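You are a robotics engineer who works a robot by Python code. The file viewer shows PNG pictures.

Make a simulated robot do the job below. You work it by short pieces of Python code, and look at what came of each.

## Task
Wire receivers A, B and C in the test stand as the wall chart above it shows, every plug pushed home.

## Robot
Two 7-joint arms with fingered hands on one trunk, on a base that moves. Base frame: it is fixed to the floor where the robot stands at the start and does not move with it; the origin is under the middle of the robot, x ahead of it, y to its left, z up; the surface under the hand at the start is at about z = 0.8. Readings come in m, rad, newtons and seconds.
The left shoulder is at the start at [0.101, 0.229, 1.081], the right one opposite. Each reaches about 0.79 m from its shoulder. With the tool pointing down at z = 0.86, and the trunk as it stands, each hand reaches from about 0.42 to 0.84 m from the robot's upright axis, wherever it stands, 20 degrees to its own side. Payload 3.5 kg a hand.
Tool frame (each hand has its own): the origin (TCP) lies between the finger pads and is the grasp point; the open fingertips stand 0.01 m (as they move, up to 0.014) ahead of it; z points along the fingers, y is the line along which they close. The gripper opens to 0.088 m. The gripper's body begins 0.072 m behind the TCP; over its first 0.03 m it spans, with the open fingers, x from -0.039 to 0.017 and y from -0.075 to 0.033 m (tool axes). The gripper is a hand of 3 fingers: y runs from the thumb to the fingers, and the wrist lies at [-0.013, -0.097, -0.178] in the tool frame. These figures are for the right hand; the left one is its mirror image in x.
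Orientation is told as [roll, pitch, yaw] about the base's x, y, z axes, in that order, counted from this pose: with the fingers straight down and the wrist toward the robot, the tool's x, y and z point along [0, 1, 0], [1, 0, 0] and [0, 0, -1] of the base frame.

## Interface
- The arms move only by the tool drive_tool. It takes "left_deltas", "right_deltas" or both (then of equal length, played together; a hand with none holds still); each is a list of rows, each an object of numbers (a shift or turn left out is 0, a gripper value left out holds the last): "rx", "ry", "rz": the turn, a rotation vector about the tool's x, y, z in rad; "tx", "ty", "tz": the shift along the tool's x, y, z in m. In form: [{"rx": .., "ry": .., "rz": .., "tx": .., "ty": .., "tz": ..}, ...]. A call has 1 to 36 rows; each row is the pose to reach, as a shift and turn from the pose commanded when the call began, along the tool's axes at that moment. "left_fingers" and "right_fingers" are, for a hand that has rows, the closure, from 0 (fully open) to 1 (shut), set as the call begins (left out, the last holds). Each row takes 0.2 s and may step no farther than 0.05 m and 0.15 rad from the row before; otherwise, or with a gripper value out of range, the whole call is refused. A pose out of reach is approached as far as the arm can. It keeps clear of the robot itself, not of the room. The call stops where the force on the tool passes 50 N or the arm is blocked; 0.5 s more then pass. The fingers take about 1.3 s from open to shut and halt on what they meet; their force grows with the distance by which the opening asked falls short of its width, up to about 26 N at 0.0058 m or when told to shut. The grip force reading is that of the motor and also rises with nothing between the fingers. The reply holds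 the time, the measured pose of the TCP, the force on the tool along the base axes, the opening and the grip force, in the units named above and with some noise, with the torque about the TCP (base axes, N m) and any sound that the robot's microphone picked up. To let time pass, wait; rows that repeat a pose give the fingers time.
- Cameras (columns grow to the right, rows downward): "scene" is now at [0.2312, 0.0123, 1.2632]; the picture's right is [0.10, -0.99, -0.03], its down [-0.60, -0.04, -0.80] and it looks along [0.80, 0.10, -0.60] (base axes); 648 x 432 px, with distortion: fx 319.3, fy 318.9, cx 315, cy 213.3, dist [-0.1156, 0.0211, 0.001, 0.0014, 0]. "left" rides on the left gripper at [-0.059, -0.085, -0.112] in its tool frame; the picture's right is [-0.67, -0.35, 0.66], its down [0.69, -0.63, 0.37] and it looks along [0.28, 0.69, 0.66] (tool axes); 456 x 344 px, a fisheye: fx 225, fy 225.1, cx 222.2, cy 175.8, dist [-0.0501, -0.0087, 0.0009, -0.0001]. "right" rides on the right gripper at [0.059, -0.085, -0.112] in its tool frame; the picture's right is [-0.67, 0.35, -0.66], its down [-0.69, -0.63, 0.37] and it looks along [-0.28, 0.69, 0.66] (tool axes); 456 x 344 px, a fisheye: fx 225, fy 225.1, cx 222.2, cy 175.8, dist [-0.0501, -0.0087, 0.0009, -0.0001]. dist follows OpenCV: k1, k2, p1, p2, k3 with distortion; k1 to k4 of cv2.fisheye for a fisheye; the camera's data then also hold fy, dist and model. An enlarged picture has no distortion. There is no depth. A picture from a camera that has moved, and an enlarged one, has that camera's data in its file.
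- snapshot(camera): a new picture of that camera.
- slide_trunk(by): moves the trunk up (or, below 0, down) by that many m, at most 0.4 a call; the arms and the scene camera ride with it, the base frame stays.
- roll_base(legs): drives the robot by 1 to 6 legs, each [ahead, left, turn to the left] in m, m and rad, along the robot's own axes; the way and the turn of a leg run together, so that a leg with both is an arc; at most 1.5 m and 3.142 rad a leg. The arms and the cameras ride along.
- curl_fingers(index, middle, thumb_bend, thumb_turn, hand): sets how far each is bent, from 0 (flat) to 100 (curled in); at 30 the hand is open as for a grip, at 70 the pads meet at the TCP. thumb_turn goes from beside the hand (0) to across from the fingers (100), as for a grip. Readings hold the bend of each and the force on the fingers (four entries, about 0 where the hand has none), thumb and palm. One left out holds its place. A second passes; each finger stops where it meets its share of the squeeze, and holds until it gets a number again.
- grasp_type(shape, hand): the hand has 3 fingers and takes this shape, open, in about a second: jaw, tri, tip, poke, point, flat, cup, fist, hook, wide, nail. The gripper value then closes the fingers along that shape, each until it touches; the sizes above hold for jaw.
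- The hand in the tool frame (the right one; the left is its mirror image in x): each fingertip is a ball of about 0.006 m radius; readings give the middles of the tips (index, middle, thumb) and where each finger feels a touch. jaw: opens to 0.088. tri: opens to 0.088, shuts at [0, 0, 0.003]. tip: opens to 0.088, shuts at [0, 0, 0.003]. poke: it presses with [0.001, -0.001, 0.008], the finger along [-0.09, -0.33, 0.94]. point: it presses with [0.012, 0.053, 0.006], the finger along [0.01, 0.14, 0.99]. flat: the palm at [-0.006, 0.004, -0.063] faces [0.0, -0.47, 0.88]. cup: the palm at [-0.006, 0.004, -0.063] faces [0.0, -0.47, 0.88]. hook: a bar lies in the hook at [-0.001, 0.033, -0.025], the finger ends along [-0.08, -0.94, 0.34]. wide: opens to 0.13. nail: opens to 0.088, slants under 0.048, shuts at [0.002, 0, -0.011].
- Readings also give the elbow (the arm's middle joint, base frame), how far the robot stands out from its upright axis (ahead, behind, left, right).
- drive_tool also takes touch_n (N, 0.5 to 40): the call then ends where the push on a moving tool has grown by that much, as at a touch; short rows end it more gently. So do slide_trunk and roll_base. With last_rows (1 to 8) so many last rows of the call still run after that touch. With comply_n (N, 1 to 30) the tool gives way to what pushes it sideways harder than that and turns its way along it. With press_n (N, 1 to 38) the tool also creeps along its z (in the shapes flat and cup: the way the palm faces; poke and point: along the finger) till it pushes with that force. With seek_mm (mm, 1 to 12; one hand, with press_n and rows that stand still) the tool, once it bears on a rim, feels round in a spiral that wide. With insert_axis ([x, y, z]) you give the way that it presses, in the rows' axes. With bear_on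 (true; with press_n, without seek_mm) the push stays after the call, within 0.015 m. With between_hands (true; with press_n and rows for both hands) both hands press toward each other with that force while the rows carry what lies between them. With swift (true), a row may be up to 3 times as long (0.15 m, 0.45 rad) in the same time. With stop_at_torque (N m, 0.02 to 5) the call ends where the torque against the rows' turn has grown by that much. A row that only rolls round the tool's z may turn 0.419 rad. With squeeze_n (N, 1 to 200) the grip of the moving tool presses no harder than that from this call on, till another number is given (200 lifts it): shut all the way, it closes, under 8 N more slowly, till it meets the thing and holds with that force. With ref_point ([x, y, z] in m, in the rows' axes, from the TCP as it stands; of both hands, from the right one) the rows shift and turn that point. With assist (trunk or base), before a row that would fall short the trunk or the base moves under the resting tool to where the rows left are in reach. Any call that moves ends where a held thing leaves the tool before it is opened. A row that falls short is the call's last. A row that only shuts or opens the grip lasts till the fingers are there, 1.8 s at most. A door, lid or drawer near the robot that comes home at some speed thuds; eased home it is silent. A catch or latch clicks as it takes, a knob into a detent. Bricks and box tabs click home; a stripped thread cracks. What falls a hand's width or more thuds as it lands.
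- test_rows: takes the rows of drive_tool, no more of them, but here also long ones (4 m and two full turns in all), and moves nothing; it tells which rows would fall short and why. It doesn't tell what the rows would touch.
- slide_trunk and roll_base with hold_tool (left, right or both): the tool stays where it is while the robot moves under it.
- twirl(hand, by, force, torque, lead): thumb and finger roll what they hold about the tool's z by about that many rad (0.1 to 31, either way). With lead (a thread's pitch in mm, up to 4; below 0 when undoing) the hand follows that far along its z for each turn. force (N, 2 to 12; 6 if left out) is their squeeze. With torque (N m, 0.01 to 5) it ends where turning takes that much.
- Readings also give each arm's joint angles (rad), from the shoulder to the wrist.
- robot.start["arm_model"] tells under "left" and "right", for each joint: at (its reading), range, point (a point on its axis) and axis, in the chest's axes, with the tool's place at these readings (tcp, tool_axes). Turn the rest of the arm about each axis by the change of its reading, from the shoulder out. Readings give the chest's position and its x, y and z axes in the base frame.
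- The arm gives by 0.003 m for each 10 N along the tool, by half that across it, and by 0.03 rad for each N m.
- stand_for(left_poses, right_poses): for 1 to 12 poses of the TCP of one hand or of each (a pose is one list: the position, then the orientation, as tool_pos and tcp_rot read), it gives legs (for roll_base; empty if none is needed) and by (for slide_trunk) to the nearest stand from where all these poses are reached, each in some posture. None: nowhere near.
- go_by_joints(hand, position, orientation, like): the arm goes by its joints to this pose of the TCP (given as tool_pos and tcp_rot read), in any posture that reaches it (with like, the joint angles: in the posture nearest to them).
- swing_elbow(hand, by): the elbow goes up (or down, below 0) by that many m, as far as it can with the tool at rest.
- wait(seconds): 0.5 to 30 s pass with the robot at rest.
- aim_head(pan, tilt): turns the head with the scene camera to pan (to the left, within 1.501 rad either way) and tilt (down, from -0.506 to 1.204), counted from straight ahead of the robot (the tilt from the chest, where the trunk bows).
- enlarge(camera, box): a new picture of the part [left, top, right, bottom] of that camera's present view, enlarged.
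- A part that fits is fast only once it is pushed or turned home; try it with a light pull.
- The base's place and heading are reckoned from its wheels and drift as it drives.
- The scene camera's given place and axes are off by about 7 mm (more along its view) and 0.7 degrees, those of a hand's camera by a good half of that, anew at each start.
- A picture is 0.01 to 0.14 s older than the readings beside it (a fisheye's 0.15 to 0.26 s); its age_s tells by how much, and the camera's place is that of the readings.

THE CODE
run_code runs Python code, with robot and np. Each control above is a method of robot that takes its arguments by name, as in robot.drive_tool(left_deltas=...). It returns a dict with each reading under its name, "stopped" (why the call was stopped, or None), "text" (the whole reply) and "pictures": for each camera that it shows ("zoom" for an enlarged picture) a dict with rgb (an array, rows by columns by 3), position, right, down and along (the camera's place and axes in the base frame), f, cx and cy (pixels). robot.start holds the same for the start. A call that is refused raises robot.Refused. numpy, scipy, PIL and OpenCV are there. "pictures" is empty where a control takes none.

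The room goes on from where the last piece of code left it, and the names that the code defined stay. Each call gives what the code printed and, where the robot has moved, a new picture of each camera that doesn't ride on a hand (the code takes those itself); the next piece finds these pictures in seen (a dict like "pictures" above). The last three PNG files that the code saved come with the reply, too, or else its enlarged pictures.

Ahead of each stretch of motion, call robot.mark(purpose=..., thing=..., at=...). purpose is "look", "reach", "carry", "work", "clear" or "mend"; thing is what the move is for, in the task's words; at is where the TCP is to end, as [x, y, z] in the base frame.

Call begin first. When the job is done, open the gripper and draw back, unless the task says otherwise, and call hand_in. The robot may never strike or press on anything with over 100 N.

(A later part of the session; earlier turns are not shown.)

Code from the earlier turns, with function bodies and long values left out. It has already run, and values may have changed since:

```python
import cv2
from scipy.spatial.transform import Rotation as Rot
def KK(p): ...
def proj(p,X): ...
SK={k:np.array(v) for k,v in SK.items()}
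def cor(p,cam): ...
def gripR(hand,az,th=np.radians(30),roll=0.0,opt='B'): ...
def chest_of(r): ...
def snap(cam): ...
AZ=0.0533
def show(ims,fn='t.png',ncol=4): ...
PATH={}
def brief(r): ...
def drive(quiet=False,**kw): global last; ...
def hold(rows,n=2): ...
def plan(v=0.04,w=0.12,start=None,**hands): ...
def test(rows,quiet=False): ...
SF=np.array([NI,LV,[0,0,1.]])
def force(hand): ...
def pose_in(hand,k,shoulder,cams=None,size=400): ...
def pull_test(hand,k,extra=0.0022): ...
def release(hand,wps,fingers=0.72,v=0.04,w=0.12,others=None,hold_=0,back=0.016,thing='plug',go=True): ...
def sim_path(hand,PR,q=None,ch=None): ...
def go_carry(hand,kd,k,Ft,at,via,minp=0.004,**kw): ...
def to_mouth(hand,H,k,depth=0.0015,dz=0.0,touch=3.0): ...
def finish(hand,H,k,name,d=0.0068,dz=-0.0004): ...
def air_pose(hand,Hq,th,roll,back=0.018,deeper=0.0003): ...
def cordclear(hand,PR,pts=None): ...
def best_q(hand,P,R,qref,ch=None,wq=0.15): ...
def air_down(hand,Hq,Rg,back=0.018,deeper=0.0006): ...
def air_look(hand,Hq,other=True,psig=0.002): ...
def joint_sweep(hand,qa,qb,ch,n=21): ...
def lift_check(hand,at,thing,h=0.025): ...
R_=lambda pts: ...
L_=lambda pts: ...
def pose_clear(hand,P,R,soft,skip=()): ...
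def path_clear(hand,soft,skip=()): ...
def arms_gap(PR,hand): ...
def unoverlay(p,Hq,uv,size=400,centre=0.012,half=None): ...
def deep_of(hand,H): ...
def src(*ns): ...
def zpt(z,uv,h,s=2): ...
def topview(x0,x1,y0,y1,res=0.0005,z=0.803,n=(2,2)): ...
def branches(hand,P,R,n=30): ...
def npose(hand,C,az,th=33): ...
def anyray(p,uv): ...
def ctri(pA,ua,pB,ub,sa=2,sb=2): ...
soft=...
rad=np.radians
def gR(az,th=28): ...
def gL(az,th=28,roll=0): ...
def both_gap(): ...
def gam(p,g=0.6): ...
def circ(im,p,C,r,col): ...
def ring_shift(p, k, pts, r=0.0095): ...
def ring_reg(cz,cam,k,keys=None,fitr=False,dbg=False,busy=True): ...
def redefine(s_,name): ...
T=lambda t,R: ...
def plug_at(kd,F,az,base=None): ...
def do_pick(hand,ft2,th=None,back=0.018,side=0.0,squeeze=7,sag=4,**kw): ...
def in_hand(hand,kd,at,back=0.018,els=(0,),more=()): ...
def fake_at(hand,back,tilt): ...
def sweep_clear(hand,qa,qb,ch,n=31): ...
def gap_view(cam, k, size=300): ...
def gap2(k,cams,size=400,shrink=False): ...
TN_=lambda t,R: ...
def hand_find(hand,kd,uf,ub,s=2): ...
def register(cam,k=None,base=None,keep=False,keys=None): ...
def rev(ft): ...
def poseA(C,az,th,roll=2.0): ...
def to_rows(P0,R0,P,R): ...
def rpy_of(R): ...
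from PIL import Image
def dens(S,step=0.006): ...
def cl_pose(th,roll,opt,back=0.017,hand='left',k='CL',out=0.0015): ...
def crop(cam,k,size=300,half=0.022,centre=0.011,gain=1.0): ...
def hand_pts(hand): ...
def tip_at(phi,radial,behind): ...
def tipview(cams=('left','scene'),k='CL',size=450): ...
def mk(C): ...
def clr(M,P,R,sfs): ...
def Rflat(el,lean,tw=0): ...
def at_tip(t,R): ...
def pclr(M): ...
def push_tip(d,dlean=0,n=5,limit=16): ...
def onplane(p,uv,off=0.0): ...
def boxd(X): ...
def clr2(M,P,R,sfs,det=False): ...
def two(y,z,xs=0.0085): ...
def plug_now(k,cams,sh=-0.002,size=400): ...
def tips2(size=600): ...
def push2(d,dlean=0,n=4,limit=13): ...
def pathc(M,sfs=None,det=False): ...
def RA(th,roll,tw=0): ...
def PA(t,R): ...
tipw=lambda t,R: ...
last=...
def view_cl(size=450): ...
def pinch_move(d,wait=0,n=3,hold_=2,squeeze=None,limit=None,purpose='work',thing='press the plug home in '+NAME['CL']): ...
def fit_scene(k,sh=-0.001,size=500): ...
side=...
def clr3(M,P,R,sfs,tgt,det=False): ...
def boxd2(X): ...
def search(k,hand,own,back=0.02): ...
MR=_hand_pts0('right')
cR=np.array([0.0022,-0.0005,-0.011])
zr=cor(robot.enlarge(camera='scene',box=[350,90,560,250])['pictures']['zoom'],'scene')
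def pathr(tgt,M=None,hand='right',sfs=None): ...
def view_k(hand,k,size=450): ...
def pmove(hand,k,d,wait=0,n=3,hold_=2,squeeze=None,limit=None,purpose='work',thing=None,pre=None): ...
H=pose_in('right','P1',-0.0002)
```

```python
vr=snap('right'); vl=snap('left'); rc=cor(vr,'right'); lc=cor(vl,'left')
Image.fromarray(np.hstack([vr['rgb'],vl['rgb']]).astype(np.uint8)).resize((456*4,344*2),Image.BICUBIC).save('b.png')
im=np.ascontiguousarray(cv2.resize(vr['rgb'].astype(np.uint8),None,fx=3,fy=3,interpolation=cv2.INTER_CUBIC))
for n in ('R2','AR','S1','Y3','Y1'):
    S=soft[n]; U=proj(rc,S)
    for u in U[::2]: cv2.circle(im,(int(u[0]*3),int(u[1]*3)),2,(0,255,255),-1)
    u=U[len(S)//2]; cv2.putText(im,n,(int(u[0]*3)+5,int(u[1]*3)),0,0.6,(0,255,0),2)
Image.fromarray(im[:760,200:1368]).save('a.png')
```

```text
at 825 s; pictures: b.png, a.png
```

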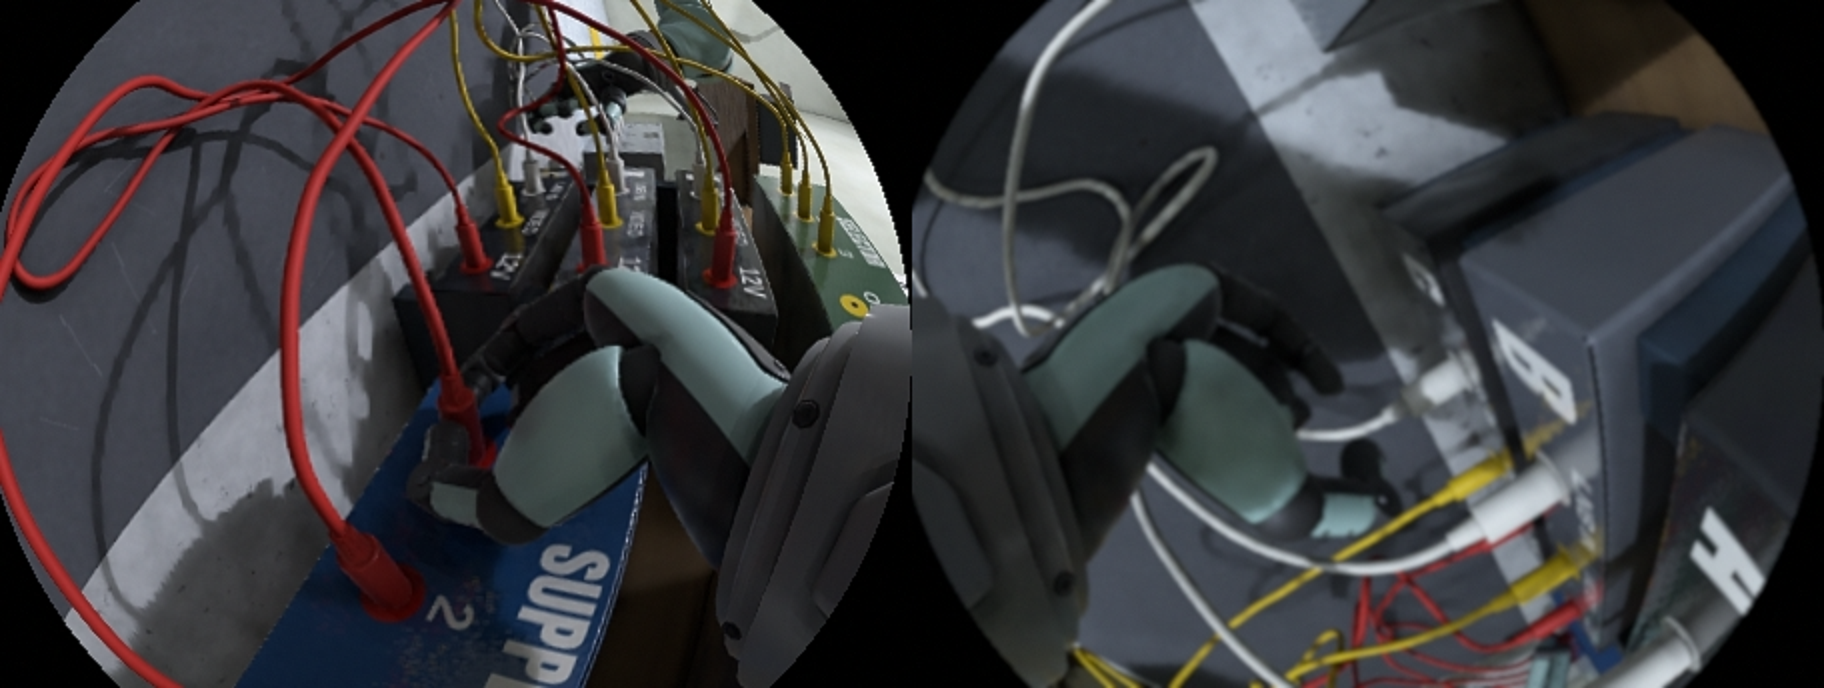

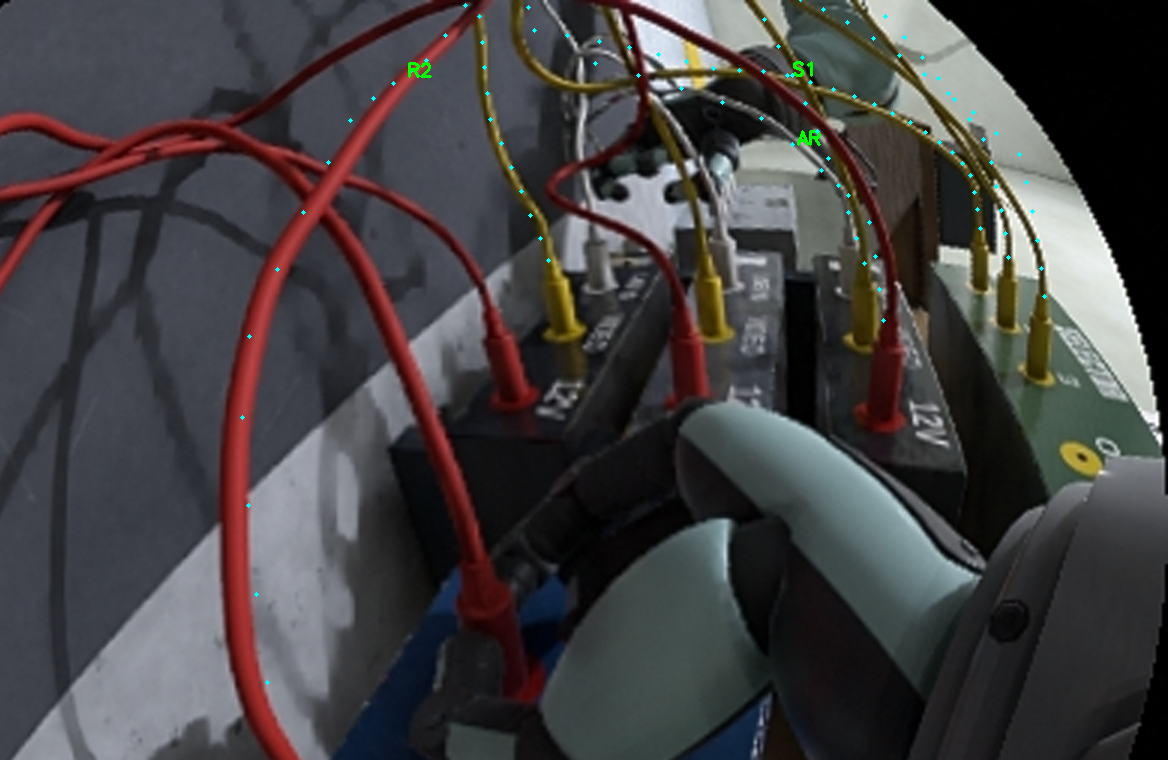

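```python
off=lambda L:[(x+200,y) for x,y in L]
D={'R1p':([(667,310),(670,350),(660,400),(630,450),(595,515),(565,580),(543,640),(537,675)],[(470,550),(450,470),(420,385),(380,290),(340,225),(300,180),(260,148),(220,130),(180,128),(140,140),(100,160)]),
'R1c':([(241,425),(250,470),(270,520),(310,565),(360,600),(420,640),(480,675),(540,692)],[(490,310),(478,270),(450,230),(410,200),(350,180),(300,160),(250,148),(200,145),(140,155)]),
'ARa':([(330,40),(340,100),(360,190),(390,280),(415,370),(440,460),(458,550),(452,620),(430,670)],[(890,320),(888,260),(875,205),(845,150),(800,100),(750,62),(690,28),(620,0),(550,-8),(480,0),(420,15),(360,45),(300,85),(240,122)]),
'R2b':([(283,255),(280,295),(255,345),(215,390),(175,425),(150,445),(110,462),(70,458),(48,435),(60,413),(100,418),(150,455),(180,505)],[(682,310),(672,270),(645,240),(605,222),(570,207),(552,190),(565,172),(600,158),(630,140),(642,100),(638,50),(628,0)])}
CR_={}
for n,(A,B) in D.items():
    CR_[n]=ctri(zr,A,rc,off(B),sa=2,sb=3); print(n); print(np.round(np.c_[(CR_[n][:,:3]-SK['CR'])@SF.T*1e3,CR_[n][:,3]*1e3]).astype(int).tolist())
print('R2',np.round((soft['R2'][::4]-SK['CR'])@SF.T*1e3).astype(int).tolist())
```

```text
R1p
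[[-41, -127, 51, 0], [-58, -124, 50, 0], [-75, -118, 44, 0], [-88, -109, 34, 0], [-103, -99, 20, 0], [-117, -92, 4, 0], [-128, -88, -12, 0], [-133, -88, -23, 0]]
R1c
[[-41, 1, -2, 0], [-61, 0, -4, 0], [-78, -6, -11, 0], [-92, -19, -18, 0], [-103, -35, -22, 0], [-116, -54, -27, 0], [-127, -73, -32, 0], [-131, -93, -35, 0]]
ARa
[[-39, 1, 142, 0], [-65, 2, 140, 0], [-91, -2, 130, 0], [-110, -11, 115, 0], [-125, -19, 97, 0], [-138, -29, 76, 0], [-145, -41, 48, 0], [-142, -49, 14, 0], [-134, -53, -21, 0]]
R2b
[[-40, 0, 70, 0], [-54, 2, 65, 0], [-62, 9, 52, 0], [-67, 19, 37, 0], [-109, 39, 61, 0], [-81, 40, 26, 0], [-123, 58, 59, 0], [-118, 70, 56, 0], [-80, 73, 29, 0], [-88, 71, 46, 0], [-86, 58, 42, 0], [-122, 47, 61, 0], [-144, 41, 64, 0]]
R2 [[-57, -178, 50], [-76, -164, 46], [-93, -149, 42], [-106, -129, 41], [-119, -109, 41], [-124, -87, 38], [-130, -64, 34], [-144, -47, 40], [-160, -32, 48], [-176, -16, 56], [-183, 6, 54]]
at 825 s; pictures: none, as the robot has not moved
```

```python
rel=lambda L: SK['CR']+np.array(L)/1e3@SF
soft['R1']=dens(np.vstack([CR_['R1p'][:,:3],rel([[-135,-110,-45]])])); soft['R1c']=dens(CR_['R1c'][:,:3]); soft['AR']=dens(CR_['ARa'][:,:3])
soft['R2b']=dens(rel([[-40,0,70],[-54,2,65],[-62,9,52],[-67,19,37],[-72,32,27],[-80,42,25],[-82,60,24],[-82,73,29],[-88,71,46],[-100,58,52],[-122,47,61],[-144,41,64],[-170,25,60],[-183,6,54]]))
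sc=cor(snap('scene'),'scene')
for n,u in dict(M_bl=(455,62),M_br=(596,76),S_br=(434,38)).items(): print(n,np.round(SF@(onplane(sc,np.array(u),0.001)-SK['CL'])*1e3))
BOX2=[((0,-160,-50),(124,70,170)),((0,-165,195),(124,76,300)),((0,130,18),(124,330,110)),((124,-900,-60),(300,900,900)),((0,-420,18),(124,-221,110)),((0,-450,165),(124,-205,330))]
def RAr(th,roll): return gripR('right',AZ,rad(th),rad(roll),'A')
def PAr(t,R,k='CR'): return SK[k]+SF.T@(np.array(t)/1e3)-R@cR
sr={k:v for k,v in soft.items() if k in('R1','R2','AR','R2b','Y3','S1')}; res=[]
for th in range(24,48,2):
    for roll in range(60,84,2):
        R=RAr(th,roll); c=clr3(MR,PAr((-21,0,-1),R),R,sr,'CR'); c2=clr3(MR,PAr((-16,0,0),R),R,sr,'CR'); c={k:min(c[k],c2[k]) for k in c}
        res.append((round(min(c['box'],c['mat'],c['plug'],min(c[k] for k in sr)+0.004)*1e3,1),th,roll,{k:round(v*1e3) for k,v in c.items() if v<0.02}))
res.sort(key=lambda t:-t[0]); [print(x) for x in res[:8]]
R=RAr(*res[0][1:3]); print(clr3(MR,PAr((-16,0,0),R),R,sr,'CR',True))
```

```text
M_bl [   1. -213.  170.]
M_br [   1. -450.  165.]
S_br [   1. -172.  203.]
(np.float64(8.6), 34, 66, {'box': 9, 'mat': 10, 'plug': 14, 'AR': 7, 'R2b': 16})
(np.float64(8.6), 34, 68, {'box': 9, 'mat': 9, 'plug': 15, 'R2': 20, 'AR': 9, 'R2b': 17})
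(np.float64(8.4), 32, 62, {'box': 8, 'mat': 12, 'plug': 11, 'AR': 5, 'R2b': 13})
(np.float64(8.4), 32, 64, {'box': 8, 'mat': 11, 'plug': 13, 'AR': 8, 'R2b': 15})
(np.float64(8.4), 32, 66, {'box': 8, 'mat': 10, 'plug': 14, 'AR': 11, 'R2b': 16})
(np.float64(8.4), 32, 68, {'box': 8, 'mat': 9, 'plug': 15, 'AR': 13, 'R2b': 17})
(np.float64(8.3), 36, 68, {'box': 9, 'mat': 8, 'plug': 15, 'R2': 18, 'AR': 5, 'R2b': 17})
(np.float64(8.2), 30, 60, {'box': 8, 'mat': 14, 'plug': 10, 'AR': 6, 'R2b': 12})
{'box': (9, [3, -38, -16]), 'mat': (11, [-11, 39, -36]), 'plug': (14, [4, -32, -50]), 'S1': (68, [-10, -60, -130]), 'R2': (25, [-10, -60, -130]), 'R1': (34, [-10, -60, -130]), 'AR': (10, [-10, -60, -130]), 'Y3': (54, [2, -18, -12]), 'R2b': (16, [4, -32, -50])}
at 825 s; pictures: none, as the robot has not moved
```

```python
ch=chest_of(last); Rw=gripR('right',AZ,rad(29),rad(0)); wr=[(np.array((0.805,-0.02,0.955)),Rw),(np.array((0.725,-0.07,1.0)),Rw)]
rows=release('right',wr,v=0.04); print(pathr('P1')); s0=sim_path('right',PATH['right']); qa=s0[-1,:7]; print(np.round(qa,2))
for t in ((-110,-150,170),(-120,-170,180),(-130,-130,190)):
    R0_=RAr(30,55); P0_=PAr(t,R0_); qb,Eb=best_q('right',P0_,R0_,np.array([1.7,1.3,-1.2,1.8,-1.8,1.2,-0.6])); s=joint_sweep('right',qa,qb,ch)
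    A=s[0,1:4]; B=s[-1,1:4]; X=s[:,1:4]; f=np.clip((X-A)@(B-A)/((B-A)@(B-A)),0,1); dev=np.linalg.norm(X-A-f[:,None]*(B-A),axis=1).max()
    print(t,np.round(P0_,3),np.round(qb,2),'dev %.3f'%dev,'panel',s[:,5].max().round(3),{k:v for k,v in sweep_clear('right',qa,qb,ch).items() if v<100}); print('   ',np.round(s[::4,1:4],3).tolist())
R0_=RAr(30,55); P0_=PAr((-110,-150,170),R0_)
wi=[(PAr((-72,-88,125),RAr(31,58)),RAr(31,58)),(PAr((-52,-52,70),RAr(32,62)),RAr(32,62)),(PAr((-39,-26,24),RAr(32,65)),RAr(32,65)),(PAr((-29,-11,5),RAr(32,67)),RAr(32,67))]
rows=plan(v=0.022,w=0.1,start={'right':(P0_,R0_)},right=wi); print(len(rows['right_deltas']),pathr('CR'))
```

```text
{'box': 16, 'mat': 102, 'plug': 13, 'R2': 24, 'R1': 16}
[ 0.96  1.34 -0.15  1.78  2.33 -1.62 -0.64]
(-110, -150, 170) [ 0.758 -0.022  1.014] [ 1.79  1.55 -1.24  1.86 -1.8   1.43 -0.84] dev 0.240 panel -0.005 {'panel': 3, 'R2': 97, 'AR': 89, 'Y1': 94}
    [[0.725, -0.07, 1.0], [0.838, -0.091, 1.078], [0.856, -0.054, 1.207], [0.793, 0.048, 1.235], [0.747, 0.085, 1.122], [0.758, -0.022, 1.014]]
(-120, -170, 180) [ 0.749 -0.043  1.024] [ 1.76  1.61 -1.18  1.87 -1.78  1.47 -0.9 ] dev 0.242 panel -0.008 {'panel': 6}
    [[0.725, -0.07, 1.0], [0.837, -0.095, 1.083], [0.852, -0.063, 1.215], [0.787, 0.035, 1.245], [0.742, 0.068, 1.133], [0.749, -0.043, 1.024]]
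(-130, -130, 190) [ 0.737 -0.003  1.034] [ 1.95  1.56 -1.35  1.94 -1.77  1.44 -0.76] dev 0.235 panel -0.011 {'panel': 10, 'AR': 95, 'Y1': 88}
    [[0.725, -0.07, 1.0], [0.835, -0.079, 1.085], [0.846, -0.031, 1.219], [0.772, 0.074, 1.247], [0.722, 0.106, 1.135], [0.737, -0.003, 1.034]]
13 {'box': 21, 'mat': 15, 'plug': 5, 'R2': 19, 'R1': 1, 'AR': 17, 'R1c': 16, 'R2b': 7}
at 825 s; pictures: scene
```

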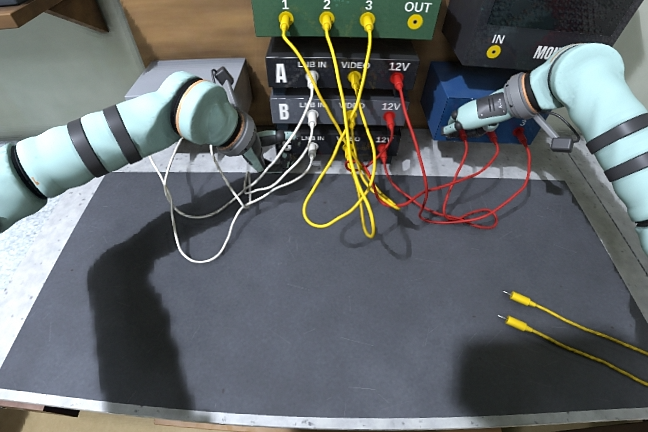

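```python
res=[]; R0_=RAr(30,55); dv=Rot.from_matrix(R0_@Rw.T).as_rotvec(); print(np.degrees(np.linalg.norm(dv)),np.round(dv/np.linalg.norm(dv),2))
q_now=np.array(last['right_joint angles'])
for f in (0,0.2,0.35,0.5):
  for Ps in ((0.70,-0.07,1.02),(0.66,-0.08,1.03)):
    Rs=Rot.from_rotvec(dv*f).as_matrix()@Rw
    plan(v=0.04,w=0.12,right=[(np.array((0.80,-0.02,0.96)),Rw),(np.array(Ps),Rs)]); s0=sim_path('right',PATH['right']); qa=s0[-1,:7]
    for t,th,ro in (((-130,-150,180),30,55),((-150,-150,190),36,62),((-140,-140,185),42,66)):
        Re=RAr(th,ro); Pe=PAr(t,Re); qb,Eb=best_q('right',Pe,Re,np.array([1.6,1.4,-1.1,1.9,-1.8,1.2,-0.6])); s=joint_sweep('right',qa,qb,ch)
        A=s[0,1:4]; B=s[-1,1:4]; X=s[:,1:4]; ff=np.clip((X-A)@(B-A)/((B-A)@(B-A)),0,1); dev=np.linalg.norm(X-A-ff[:,None]*(B-A),axis=1).max()
        print(f,Ps,t,th,np.round(qa,1).tolist(),np.round(qb,1).tolist(),'err %.1f'%s0[:,7].max(),'dev %.3f'%dev,'panel',s[:,5].max().round(3),'ymax',s[:,7].max().round(2))
```

```text
153.7147423218246 [-0.43 -0.44  0.79]
0 (0.7, -0.07, 1.02) (-130, -150, 180) 30 [0.9, 1.4, -0.1, 1.9, 2.4, -1.6, -0.6] [1.8, 1.6, -1.3, 1.9, -1.8, 1.4, -0.8] err 0.0 dev 0.243 panel -0.03 ymax 0.09
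0 (0.7, -0.07, 1.02) (-150, -150, 190) 36 [0.9, 1.4, -0.1, 1.9, 2.4, -1.6, -0.6] [1.5, 1.7, -0.8, 2.0, -1.8, 1.4, -0.6] err 0.0 dev 0.236 panel -0.043 ymax 0.07
0 (0.7, -0.07, 1.02) (-140, -140, 185) 42 [0.9, 1.4, -0.1, 1.9, 2.4, -1.6, -0.6] [1.4, 1.6, -0.8, 2.1, -1.9, 1.3, -0.4] err 0.0 dev 0.227 panel -0.043 ymax 0.08
0 (0.66, -0.08, 1.03) (-130, -150, 180) 30 [0.7, 1.5, 0.1, 2.0, 2.5, -1.6, -0.6] [1.8, 1.6, -1.2, 1.9, -1.8, 1.5, -0.8] err 0.0 dev 0.238 panel -0.056 ymax 0.08
0 (0.66, -0.08, 1.03) (-150, -150, 190) 36 [0.7, 1.5, 0.1, 2.0, 2.5, -1.6, -0.6] [1.5, 1.7, -0.9, 2.0, -1.8, 1.4, -0.6] err 0.0 dev 0.230 panel -0.07 ymax 0.07
0 (0.66, -0.08, 1.03) (-140, -140, 185) 42 [0.7, 1.5, 0.1, 2.0, 2.5, -1.6, -0.6] [1.5, 1.7, -0.9, 2.1, -1.8, 1.3, -0.4] err 0.0 dev 0.221 panel -0.069 ymax 0.08
0.2 (0.7, -0.07, 1.02) (-130, -150, 180) 30 [1.0, 1.4, -0.1, 1.8, 2.5, -1.8, -1.0] [1.9, 1.6, -1.3, 1.9, -1.8, 1.4, -0.8] err 0.0 dev 0.257 panel -0.024 ymax 0.09
0.2 (0.7, -0.07, 1.02) (-150, -150, 190) 36 [1.0, 1.4, -0.1, 1.8, 2.5, -1.8, -1.0] [1.5, 1.7, -0.8, 2.0, -1.8, 1.4, -0.6] err 0.0 dev 0.250 panel -0.039 ymax 0.08
0.2 (0.7, -0.07, 1.02) (-140, -140, 185) 42 [1.0, 1.4, -0.1, 1.8, 2.5, -1.8, -1.0] [1.4, 1.6, -0.8, 2.1, -1.9, 1.3, -0.4] err 0.0 dev 0.241 panel -0.038 ymax 0.08
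0.2 (0.66, -0.08, 1.03) (-130, -150, 180) 30 [0.8, 1.5, 0.1, 2.0, 2.6, -1.8, -1.0] [1.8, 1.6, -1.3, 1.9, -1.8, 1.4, -0.8] err 0.0 dev 0.252 panel -0.048 ymax 0.09
0.2 (0.66, -0.08, 1.03) (-150, -150, 190) 36 [0.8, 1.5, 0.1, 2.0, 2.6, -1.8, -1.0] [1.5, 1.7, -0.8, 2.0, -1.8, 1.4, -0.6] err 0.0 dev 0.246 panel -0.064 ymax 0.08
0.2 (0.66, -0.08, 1.03) (-140, -140, 185) 42 [0.8, 1.5, 0.1, 2.0, 2.6, -1.8, -1.0] [1.5, 1.7, -1.0, 2.1, -1.8, 1.3, -0.4] err 0.0 dev 0.235 panel -0.062 ymax 0.08
0.35 (0.7, -0.07, 1.02) (-130, -150, 180) 30 [1.0, 1.3, -0.1, 1.9, 2.5, -2.0, -1.3] [1.8, 1.6, -1.3, 1.9, -1.8, 1.4, -0.8] err 0.0 dev 0.265 panel -0.022 ymax 0.1
0.35 (0.7, -0.07, 1.02) (-150, -150, 190) 36 [1.0, 1.3, -0.1, 1.9, 2.5, -2.0, -1.3] [1.5, 1.7, -0.9, 2.0, -1.8, 1.4, -0.6] err 0.0 dev 0.257 panel -0.037 ymax 0.08
0.35 (0.7, -0.07, 1.02) (-140, -140, 185) 42 [1.0, 1.3, -0.1, 1.9, 2.5, -2.0, -1.3] [1.5, 1.7, -0.9, 2.1, -1.8, 1.3, -0.4] err 0.0 dev 0.249 panel -0.037 ymax 0.09
0.35 (0.66, -0.08, 1.03) (-130, -150, 180) 30 [0.8, 1.4, 0.1, 2.0, 2.6, -2.0, -1.2] [1.8, 1.6, -1.3, 1.9, -1.8, 1.4, -0.8] err 0.0 dev 0.261 panel -0.047 ymax 0.09
0.35 (0.66, -0.08, 1.03) (-150, -150, 190) 36 [0.8, 1.4, 0.1, 2.0, 2.6, -2.0, -1.2] [1.5, 1.7, -0.9, 2.0, -1.8, 1.4, -0.6] err 0.0 dev 0.254 panel -0.062 ymax 0.08
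0.35 (0.66, -0.08, 1.03) (-140, -140, 185) 42 [0.8, 1.4, 0.1, 2.0, 2.6, -2.0, -1.2] [1.5, 1.6, -0.8, 2.1, -1.9, 1.3, -0.4] err 0.0 dev 0.246 panel -0.062 ymax 0.08
0.5 (0.7, -0.07, 1.02) (-130, -150, 180) 30 [1.0, 1.3, -0.1, 1.9, 2.5, -2.1, -1.6] [1.8, 1.6, -1.3, 1.9, -1.8, 1.4, -0.8] err 0.0 dev 0.270 panel -0.023 ymax 0.1
0.5 (0.7, -0.07, 1.02) (-150, -150, 190) 36 [1.0, 1.3, -0.1, 1.9, 2.5, -2.1, -1.6] [1.5, 1.7, -0.8, 2.0, -1.8, 1.4, -0.6] err 0.0 dev 0.263 panel -0.038 ymax 0.08
0.5 (0.7, -0.07, 1.02) (-140, -140, 185) 42 [1.0, 1.3, -0.1, 1.9, 2.5, -2.1, -1.6] [1.6, 1.7, -1.0, 2.1, -1.8, 1.2, -0.4] err 0.0 dev 0.253 panel -0.037 ymax 0.09
0.5 (0.66, -0.08, 1.03) (-130, -150, 180) 30 [0.8, 1.4, 0.1, 2.0, 2.6, -2.1, -1.5] [1.8, 1.6, -1.2, 1.9, -1.8, 1.4, -0.8] err 0.0 dev 0.266 panel -0.047 ymax 0.1
0.5 (0.66, -0.08, 1.03) (-150, -150, 190) 36 [0.8, 1.4, 0.1, 2.0, 2.6, -2.1, -1.5] [1.5, 1.7, -0.9, 2.0, -1.8, 1.4, -0.6] err 0.0 dev 0.258 panel -0.063 ymax 0.08
0.5 (0.66, -0.08, 1.03) (-140, -140, 185) 42 [0.8, 1.4, 0.1, 2.0, 2.6, -2.1, -1.5] [1.5, 1.7, -0.9, 2.1, -1.8, 1.3, -0.4] err 0.0 dev 0.251 panel -0.063 ymax 0.09
at 825 s; pictures: none, as the robot has not moved
```

```python
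res=[]; ends=[]
for t,th,ro in (((-135,-135,160),40,75),((-140,-140,165),46,80),((-135,-135,160),36,85)):
    Re=RAr(th,ro); Pe=PAr(t,Re); qb,Eb=best_q('right',Pe,Re,np.array([1.6,1.4,-1.1,1.9,-1.7,0.9,-0.6])); ends.append((t,th,ro,Pe,Re,qb)); print(t,th,ro,np.round(qb,2),{k:round(v*1e3) for k,v in clr3(MR,Pe,Re,soft,'CR').items() if v<0.06})
for th,ro,az in ((45,0,0),(45,20,0),(58,20,0),(58,35,0),(45,20,20),(58,20,20),(70,10,20)):
  for Ps in ((0.72,-0.04,1.02),):
    Rs=gripR('right',AZ+rad(az),rad(th),rad(ro))
    plan(v=0.04,w=0.12,right=[(np.array((0.80,-0.02,0.96)),Rw),(np.array(Ps),Rs)]); s0=sim_path('right',PATH['right']); qa=s0[-1,:7]
    for t,th2,ro2,Pe,Re,qb in ends:
        s=joint_sweep('right',qa,qb,ch)
        A=s[0,1:4]; B=s[-1,1:4]; X=s[:,1:4]; ff=np.clip((X-A)@(B-A)/((B-A)@(B-A)),0,1); dev=np.linalg.norm(X-A-ff[:,None]*(B-A),axis=1).max()
        print((th,ro,az),(th2,ro2),np.round(qa,1).tolist(),'err %.1f'%s0[:,7].max(),'dev %.3f'%dev,'panel',s[:,5].max().round(3),'ymax',s[:,7].max().round(2))
```

```text
(-135, -135, 160) 40 75 [ 1.37  1.67 -0.89  2.07 -1.67  1.03 -0.43] {}
(-140, -140, 165) 46 80 [ 1.22  1.71 -0.75  2.13 -1.7   0.93 -0.23] {}
(-135, -135, 160) 36 85 [ 1.21  1.69 -0.79  2.01 -1.36  0.89 -0.62] {}
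(45, 0, 0) (40, 75) [0.8, 1.3, 0.0, 2.0, 2.1, -1.4, -0.7] err 0.0 dev 0.208 panel -0.057 ymax 0.08
(45, 0, 0) (46, 80) [0.8, 1.3, 0.0, 2.0, 2.1, -1.4, -0.7] err 0.0 dev 0.200 panel -0.061 ymax 0.07
(45, 0, 0) (36, 85) [0.8, 1.3, 0.0, 2.0, 2.1, -1.4, -0.7] err 0.0 dev 0.191 panel -0.052 ymax 0.04
(45, 20, 0) (40, 75) [0.6, 1.1, 0.2, 2.0, 2.1, -1.3, -0.8] err 0.0 dev 0.201 panel -0.058 ymax 0.08
(45, 20, 0) (46, 80) [0.6, 1.1, 0.2, 2.0, 2.1, -1.3, -0.8] err 0.0 dev 0.192 panel -0.062 ymax 0.07
(45, 20, 0) (36, 85) [0.6, 1.1, 0.2, 2.0, 2.1, -1.3, -0.8] err 0.0 dev 0.183 panel -0.053 ymax 0.05
(58, 20, 0) (40, 75) [0.5, 1.0, 0.3, 2.1, 1.9, -1.1, -0.9] err 0.0 dev 0.199 panel -0.084 ymax 0.1
(58, 20, 0) (46, 80) [0.5, 1.0, 0.3, 2.1, 1.9, -1.1, -0.9] err 0.0 dev 0.188 panel -0.087 ymax 0.09
(58, 20, 0) (36, 85) [0.5, 1.0, 0.3, 2.1, 1.9, -1.1, -0.9] err 0.0 dev 0.175 panel -0.077 ymax 0.07
(58, 35, 0) (40, 75) [0.5, 0.9, 0.4, 2.1, 1.9, -1.0, -0.9] err 0.0 dev 0.198 panel -0.086 ymax 0.11
(58, 35, 0) (46, 80) [0.5, 0.9, 0.4, 2.1, 1.9, -1.0, -0.9] err 0.0 dev 0.185 panel -0.089 ymax 0.09
(58, 35, 0) (36, 85) [0.5, 0.9, 0.4, 2.1, 1.9, -1.0, -0.9] err 0.0 dev 0.172 panel -0.079 ymax 0.07
(45, 20, 20) (40, 75) [0.8, 1.1, 0.1, 1.7, 2.6, -1.6, -1.0] err 0.0 dev 0.223 panel -0.012 ymax 0.07
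(45, 20, 20) (46, 80) [0.8, 1.1, 0.1, 1.7, 2.6, -1.6, -1.0] err 0.0 dev 0.216 panel -0.018 ymax 0.06
(45, 20, 20) (36, 85) [0.8, 1.1, 0.1, 1.7, 2.6, -1.6, -1.0] err 0.0 dev 0.210 panel -0.01 ymax 0.04
(58, 20, 20) (40, 75) [0.7, 1.0, 0.3, 1.8, 2.4, -1.5, -1.2] err 0.0 dev 0.216 panel -0.032 ymax 0.08
(58, 20, 20) (46, 80) [0.7, 1.0, 0.3, 1.8, 2.4, -1.5, -1.2] err 0.0 dev 0.207 panel -0.037 ymax 0.07
(58, 20, 20) (36, 85) [0.7, 1.0, 0.3, 1.8, 2.4, -1.5, -1.2] err 0.0 dev 0.198 panel -0.028 ymax 0.05
(70, 10, 20) (40, 75) [0.6, 0.9, 0.3, 1.9, 2.2, -1.4, -1.4] err 0.0 dev 0.217 panel -0.051 ymax 0.1
(70, 10, 20) (46, 80) [0.6, 0.9, 0.3, 1.9, 2.2, -1.4, -1.4] err 0.0 dev 0.207 panel -0.055 ymax 0.08
(70, 10, 20) (36, 85) [0.6, 0.9, 0.3, 1.9, 2.2, -1.4, -1.4] err 0.0 dev 0.194 panel -0.045 ymax 0.06
at 825 s; pictures: none, as the robot has not moved
```

```python
pull_test('right','P1',extra=0.0016)
Rs=gripR('right',AZ-rad(4),rad(55),rad(20)); Ps=np.array((0.72,-0.04,1.02))
rows=release('right',[(np.array((0.805,-0.015,0.955)),gripR('right',AZ,rad(36),rad(4))),(Ps,Rs)],v=0.035); pc=pathr('P1'); print(pc)
if test(rows):
    robot.mark(purpose='clear',thing='red plug in SUPPLY 1',at=Ps.tolist())
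    r=drive(**rows,right_fingers=0.77); qa=np.array(last['right_joint angles']); ch=chest_of(last)
    Re=RAr(36,85); Pe=PAr((-135,-135,160),Re); qb,Eb=best_q('right',Pe,Re,np.array([1.25,1.65,-0.8,2.0,-1.4,0.9,-0.6])); s=joint_sweep('right',qa,qb,ch)
    A=s[0,1:4]; B=s[-1,1:4]; X=s[:,1:4]; ff=np.clip((X-A)@(B-A)/((B-A)@(B-A)),0,1); dev=np.linalg.norm(X-A-ff[:,None]*(B-A),axis=1).max()
    print(np.round(qb,2),'dev %.3f'%dev,'panel',s[:,5].max().round(3),{k:v for k,v in sweep_clear('right',qa,qb,ch).items() if v<100})
    show([side('left',k,size=400,half=0.028,gain=1.5) for k in ('P1','P2','P3')])
```

```text
pull: pre 4.6 cmd 7.9 moved [-2.2 -0.9 -1.1] F [ 0.4 -1.2 -0.4] [14.3, 0.0, 0.1, 0.1, 15.7, 0.0] None
{'box': 18, 'mat': 100, 'plug': 12, 'R2': 22, 'R1': 13}
{'right_deltas': 10} every row is in reach
t=828.5 stopped=None
 L P[0.8059, 0.2721, 0.873] rot[-0.373, 1.28, 1.638] F[0.6, 0.7, -0.4] w=0.0227 g=0.1 q[1.48, 0.91, -1.12, 1.56, -1.9, 1.07, -0.6] el[0.52, 0.6, 1.02]
 R P[0.7195, -0.0394, 1.0235] rot[-0.96, -0.346, 1.556] F[-0.2, 1.1, 0.0] w=0.0205 g=0.1 q[0.53, 1.08, 0.29, 2.14, 1.83, -1.09, -0.73] el[0.39, -0.29, 0.92]
 right joints allow a turn about the tool's z of: [2.269, -3.665]
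[ 1.21  1.69 -0.79  2.02 -1.36  0.89 -0.62] dev 0.171 panel -0.084 {'panel': 80, 'R2': 82, 'R1': 97, 'AR': 89}
at 828 s; pictures: scene, t.png
```

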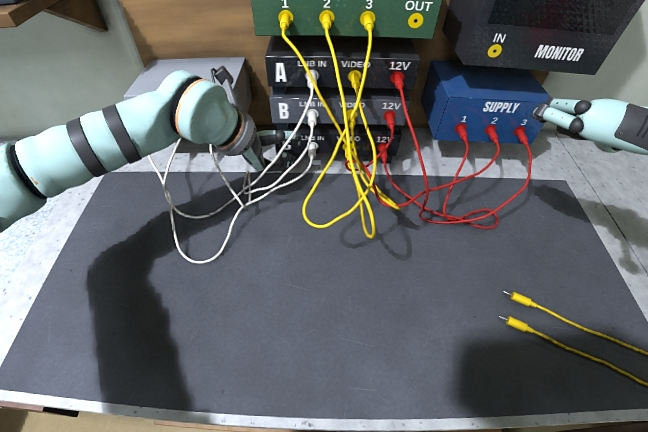

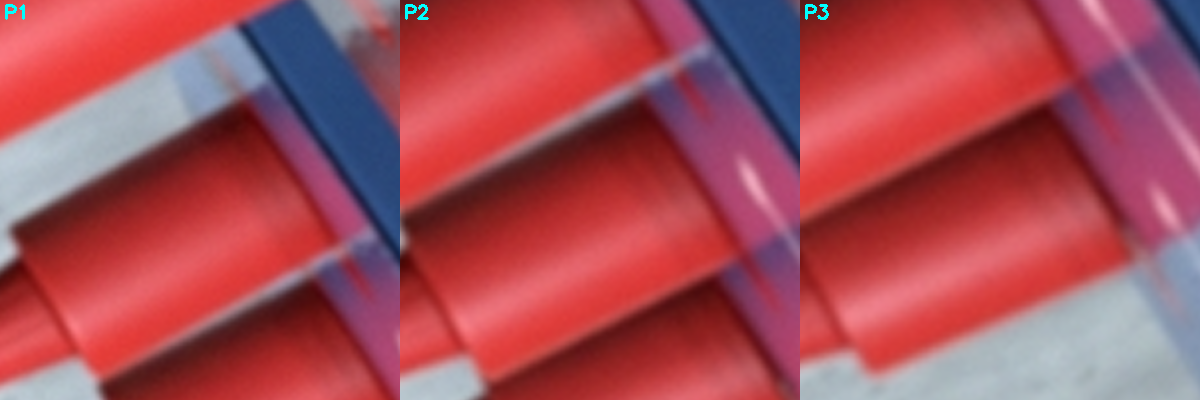

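```python
robot.mark(purpose='mend',thing='red plug in receiver C 12V, press it home again',at=Pe.tolist())
last=robot.go_by_joints(hand='right',position=Pe.tolist(),orientation=rpy_of(Re),like=qb.tolist()); brief(last)
best=None
for a,b,c_ in [((-85,-75,125),(-58,-42,72),(-42,-22,26)),((-90,-70,130),(-60,-38,80),(-44,-22,30)),((-85,-65,125),(-62,-36,75),(-44,-22,26)),((-85,-70,130),(-55,-36,80),(-40,-22,28))]:
    wi=[(PAr(a,RAr(34,74)),RAr(34,74)),(PAr(b,RAr(33,68)),RAr(33,68)),(PAr(c_,RAr(32,67)),RAr(32,67)),(PAr((-29,-11,5),RAr(32,67)),RAr(32,67))]
    rows=plan(v=0.022,w=0.1,right=wi); pc=pathr('CR'); print(a,b,c_,len(rows['right_deltas']),pc)
    sc_=min(min(v for k,v in pc.items() if k not in('box','plug','mat'))+4,pc['box'],pc['plug'])
    if best is None or sc_>best[0]: best=(sc_,wi)
wi=best[1]
```

```text
t=831.7 stopped=None
 L P[0.806, 0.272, 0.873] rot[-0.373, 1.28, 1.638] F[0.7, -0.2, -0.4] w=0.0227 g=0.0 q[1.48, 0.91, -1.12, 1.56, -1.9, 1.07, -0.6] el[0.52, 0.6, 1.02]
 R P[0.7345, -0.008, 1.0093] rot[0.62, 1.487, -1.527] F[0.0, -0.6, -0.1] w=0.0205 g=0.0 q[1.2, 1.71, -0.78, 2.03, -1.34, 0.88, -0.63] el[0.39, -0.31, 1.11]
(-85, -75, 125) (-58, -42, 72) (-42, -22, 26) 13 {'box': 21, 'mat': 15, 'plug': 3, 'R2': 17, 'R1': 5, 'AR': 17, 'R1c': 15, 'R2b': 4}
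(-90, -70, 130) (-60, -38, 80) (-44, -22, 30) 13 {'box': 21, 'mat': 15, 'plug': 2, 'R2': 18, 'R1': 7, 'AR': 17, 'R1c': 15, 'R2b': 2}
(-85, -65, 125) (-62, -36, 75) (-44, -22, 26) 13 {'box': 21, 'mat': 15, 'plug': 4, 'R2': 16, 'R1': 6, 'AR': 17, 'R1c': 15, 'R2b': 4}
(-85, -70, 130) (-55, -36, 80) (-40, -22, 28) 13 {'box': 21, 'mat': 15, 'plug': 2, 'R2': 21, 'R1': 8, 'AR': 17, 'R1c': 15, 'R2b': 3}
at 832 s; pictures: scene
```

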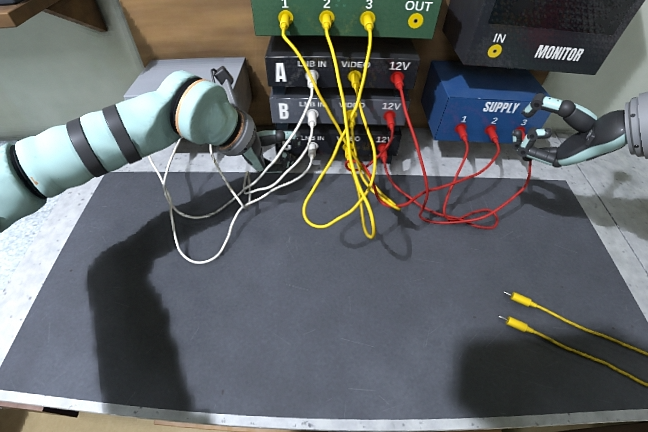

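```python
def mkw(x):
    return [(PAr(x[0:3],RAr(34,x[9])),RAr(34,x[9])),(PAr(x[3:6],RAr(33,x[10])),RAr(33,x[10])),(PAr(x[6:9],RAr(32,67)),RAr(32,67)),(PAr((-28,-12,4),RAr(32,67)),RAr(32,67))]
def score(x):
    plan(v=0.012,w=0.1,right=mkw(x)); pc=pathr('CR',sfs=sr); return min(min([v for k,v in pc.items() if k not in('box','plug','mat')]+[40])+3,pc['box'],pc['plug'],pc['mat']),pc
x=np.array([-85,-70,125,-58,-42,70,-42,-28,20,70,64.]); b,pcb=score(x); rg=np.random.default_rng(1)
for i in range(90):
    y=x+rg.normal(0,4,11)*(rg.random(11)<0.5); s_,pc=score(y)
    if s_>=b: x,b,pcb=y,s_,pc
print(np.round(x),b,pcb); wi=mkw(x)
```

```text
[-91. -56. 111. -62. -27.  79. -49. -23.  22.  78.  35.] 7 {'box': 20, 'mat': 14, 'plug': 9, 'R2': 11, 'R1': 4, 'AR': 4, 'R2b': 4}
at 832 s; pictures: none, as the robot has not moved
```

```python
cand=[]
for r2 in (55,58,62):
  for bb in ((-62,-36,72),(-64,-34,66),(-66,-38,70)):
    for cc in ((-48,-25,20),(-47,-27,16),(-50,-22,18)):
        xx=np.array([-88,-62,118,*bb,*cc,70,r2],float); s_,pc=score(xx); cand.append((s_,r2,xx,pc))
cand.sort(key=lambda t:(-t[0],-t[1])); s_,r2,x,pc=cand[0]; print(s_,x,pc); wi=mkw(x)
rows=hold(plan(v=0.022,w=0.1,right=wi),2)
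if pc['plug']>=5 and test(rows):
    robot.mark(purpose='mend',thing='red plug in receiver C 12V, press it home again',at=wi[-1][0].tolist())
    r=drive(**rows,right_fingers=0.77); ims=view_k('right','CR')
    for k in ('CR','CV','BR','BV'): ims.append(side('right',k,size=450,half=0.022,gain=1.6))
    show(ims,ncol=3)
```

```text
5 [-88. -62. 118. -62. -36.  72. -50. -22.  18.  70.  62.] {'box': 20, 'mat': 14, 'plug': 12, 'R2': 8, 'R1': 2, 'AR': 18, 'R2b': 5}
{'right_deltas': 15} every row is in reach
t=834.9 stopped=None
 L P[0.8058, 0.2726, 0.8731] rot[-0.375, 1.28, 1.636] F[-0.6, -0.1, 0.8] w=0.0227 g=0.1 q[1.48, 0.91, -1.12, 1.57, -1.9, 1.07, -0.6] el[0.52, 0.6, 1.02]
 R P[0.832, 0.1232, 0.8493] rot[0.55, 1.165, -1.527] F[-0.4, 0.4, 0.0] w=0.0205 g=0.0 q[1.43, 1.01, -1.14, 1.62, -2.1, 1.07, -0.45] el[0.54, -0.19, 1.02]
 left_mean force: [-0.23, -0.25, -0.34] | right_mean force: [0.3, 0.01, 0.06] | right joints allow a turn about the tool's z of: [6.283, -0.698]
tips rel socket [[-29.0, -16.4, -13.0], [-29.2, -2.8, 18.9]] [0.0, 0.1, 0.1, 0.1, 0.1, 0.0] None
at 835 s; pictures: scene, t.png
```

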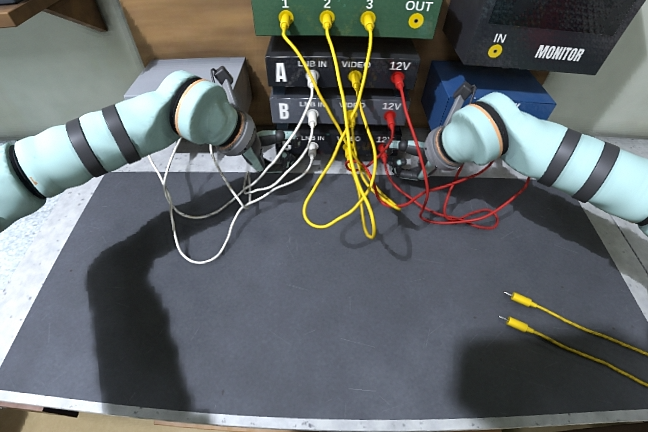

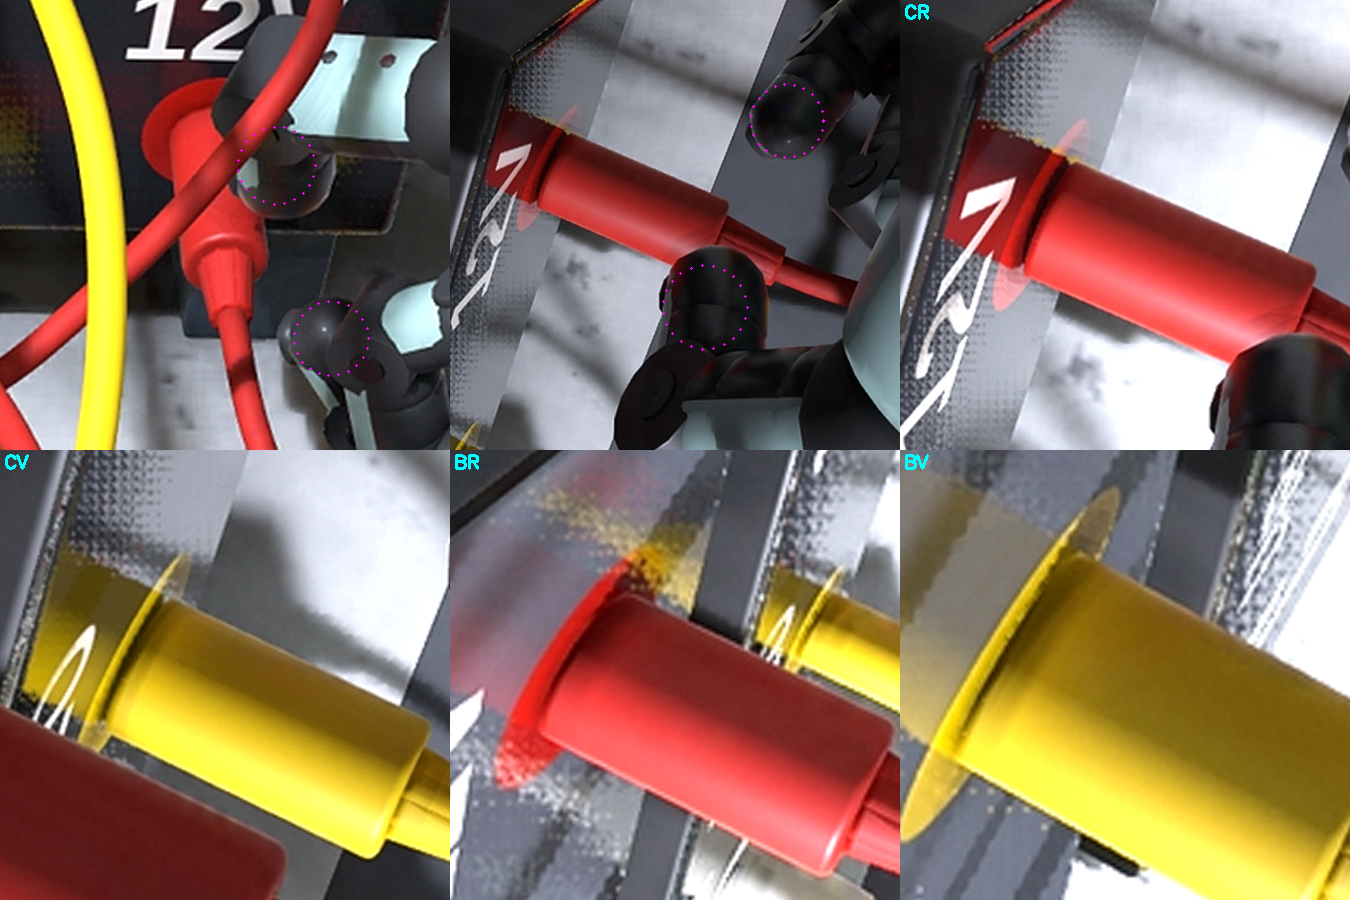

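```python
Hc=plug_now('CR',['right','scene'],sh=-0.001); ax=SF@(Hc['F']-Hc['a']*0.018-SK['CR'])*1e3; print('axis at pinch',np.round(ax,1))
Rg=RAr(32,67); Pg=PAr((-19.3,np.clip(ax[1],-1,1),np.clip(ax[2],-1.5,0)),Rg)
rows=hold(plan(v=0.006,w=0.05,right=[(Pg,Rg)]),2); pc=pathr('CR'); print(pc)
robot.mark(purpose='mend',thing='red plug in receiver C 12V, press it home again',at=Pg.tolist())
r=drive(quiet=True,**rows,right_fingers=0.80); print(r['stopped'],np.round(force('right'),1)); ims=view_k('right','CR',550); show(ims+Hc['ims'],ncol=2)
```

```text
shoulder [-0.34  0.35 -0.5 ] tip [9.15 0.24 0.  ] yaw,pitch [-0.6  3.1] [63, 38] 0.83 sd [0.07 0.06 0.11] [0.2 0.3]
axis at pinch [-18.3   0.6  -1.5]
{'box': 12, 'mat': 9, 'plug': 15, 'R2': 21, 'R1': 21, 'AR': 13, 'R1c': 8, 'R2b': 17}
None [-0.5 -1.1  0.3]
tips rel socket [[-20.3, -3.6, -14.3], [-20.4, 5.3, 12.5]] [0.1, 1.5, 0.1, 0.1, 0.0, 0.0] [None, [-0.0114, 0.0007, -0.02], None]
at 836 s; pictures: scene, t.png
```

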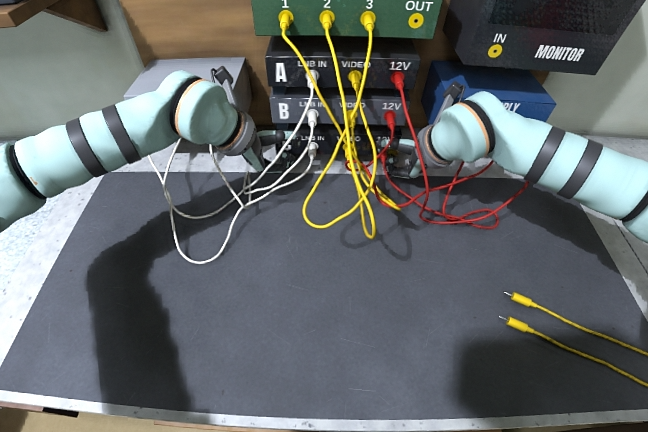

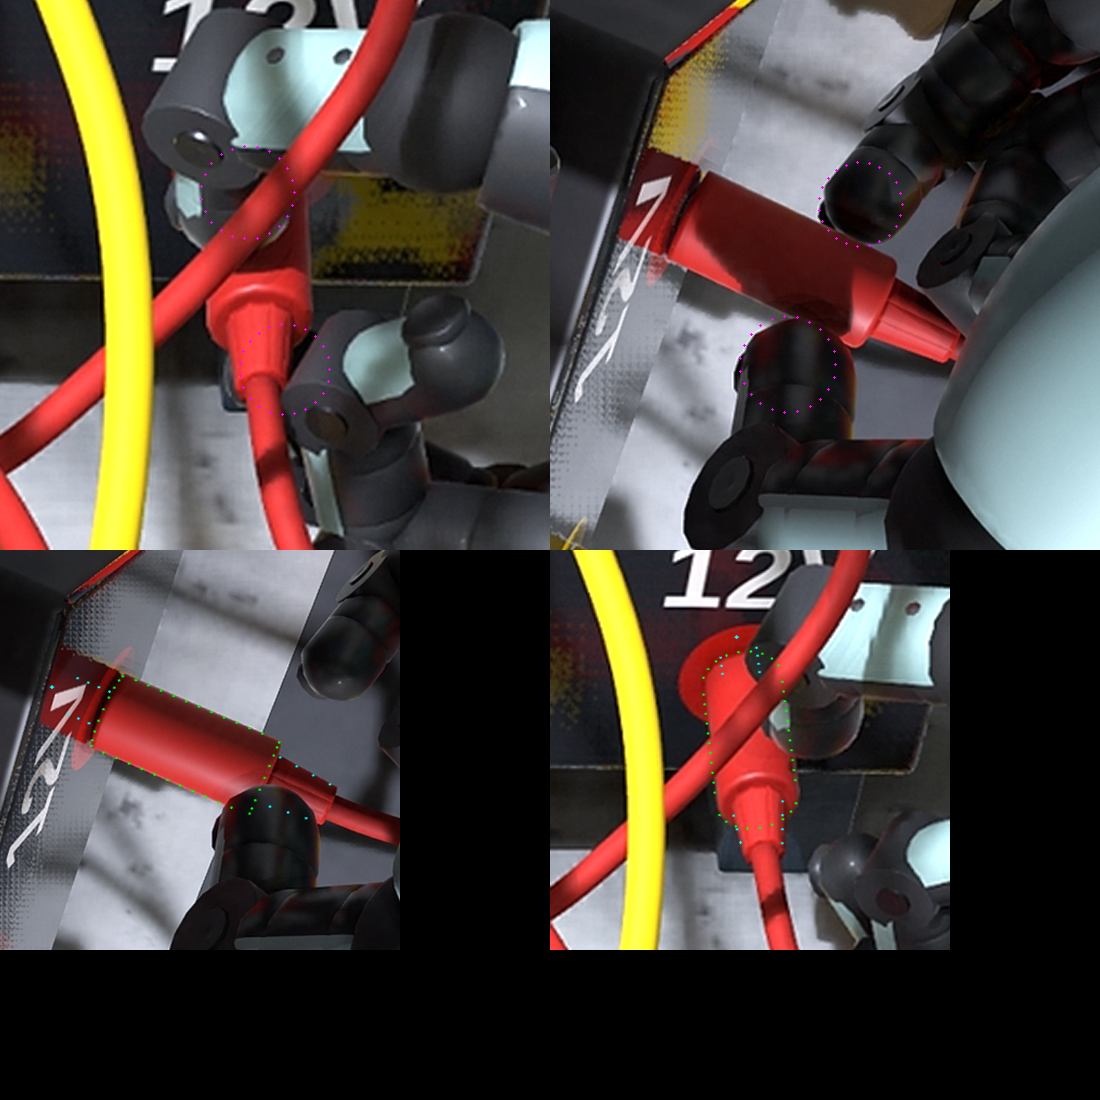

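```python
TH_='red plug in receiver C 12V, press it home again'
pmove('right','CR',(0.2,0,0),pre=(0.5,-1.3,0.2),wait=5,n=1,hold_=1,squeeze=9,purpose='mend',thing=TH_)
print(last['right_fingertips'],last['right_touch']); show(view_k('right','CR',550),ncol=2)
```

```text
None F [-1.1 -0.5  0.9] heard None pinch [-19.6   0.3  -0.1] [5.0, 20.0] [7.0, 0.0, 0.1, 0.1, 7.0, 0.0]
[[0.0029, 0.0075, -0.0111], [-0.0075, -0.0033, -0.0454], [0.0027, -0.0111, -0.0118]] [[0.0032, 0.0054, -0.0107], None, [0.0017, -0.0074, -0.0108]]
tips rel socket [[-19.4, -3.1, -8.8], [-19.9, 3.8, 8.5]] [7.0, 0.0, 0.1, 0.1, 7.0, 0.0] [[0.0032, 0.0054, -0.0107], None, [0.0017, -0.0074, -0.0108]]
at 838 s; pictures: scene, t.png
```

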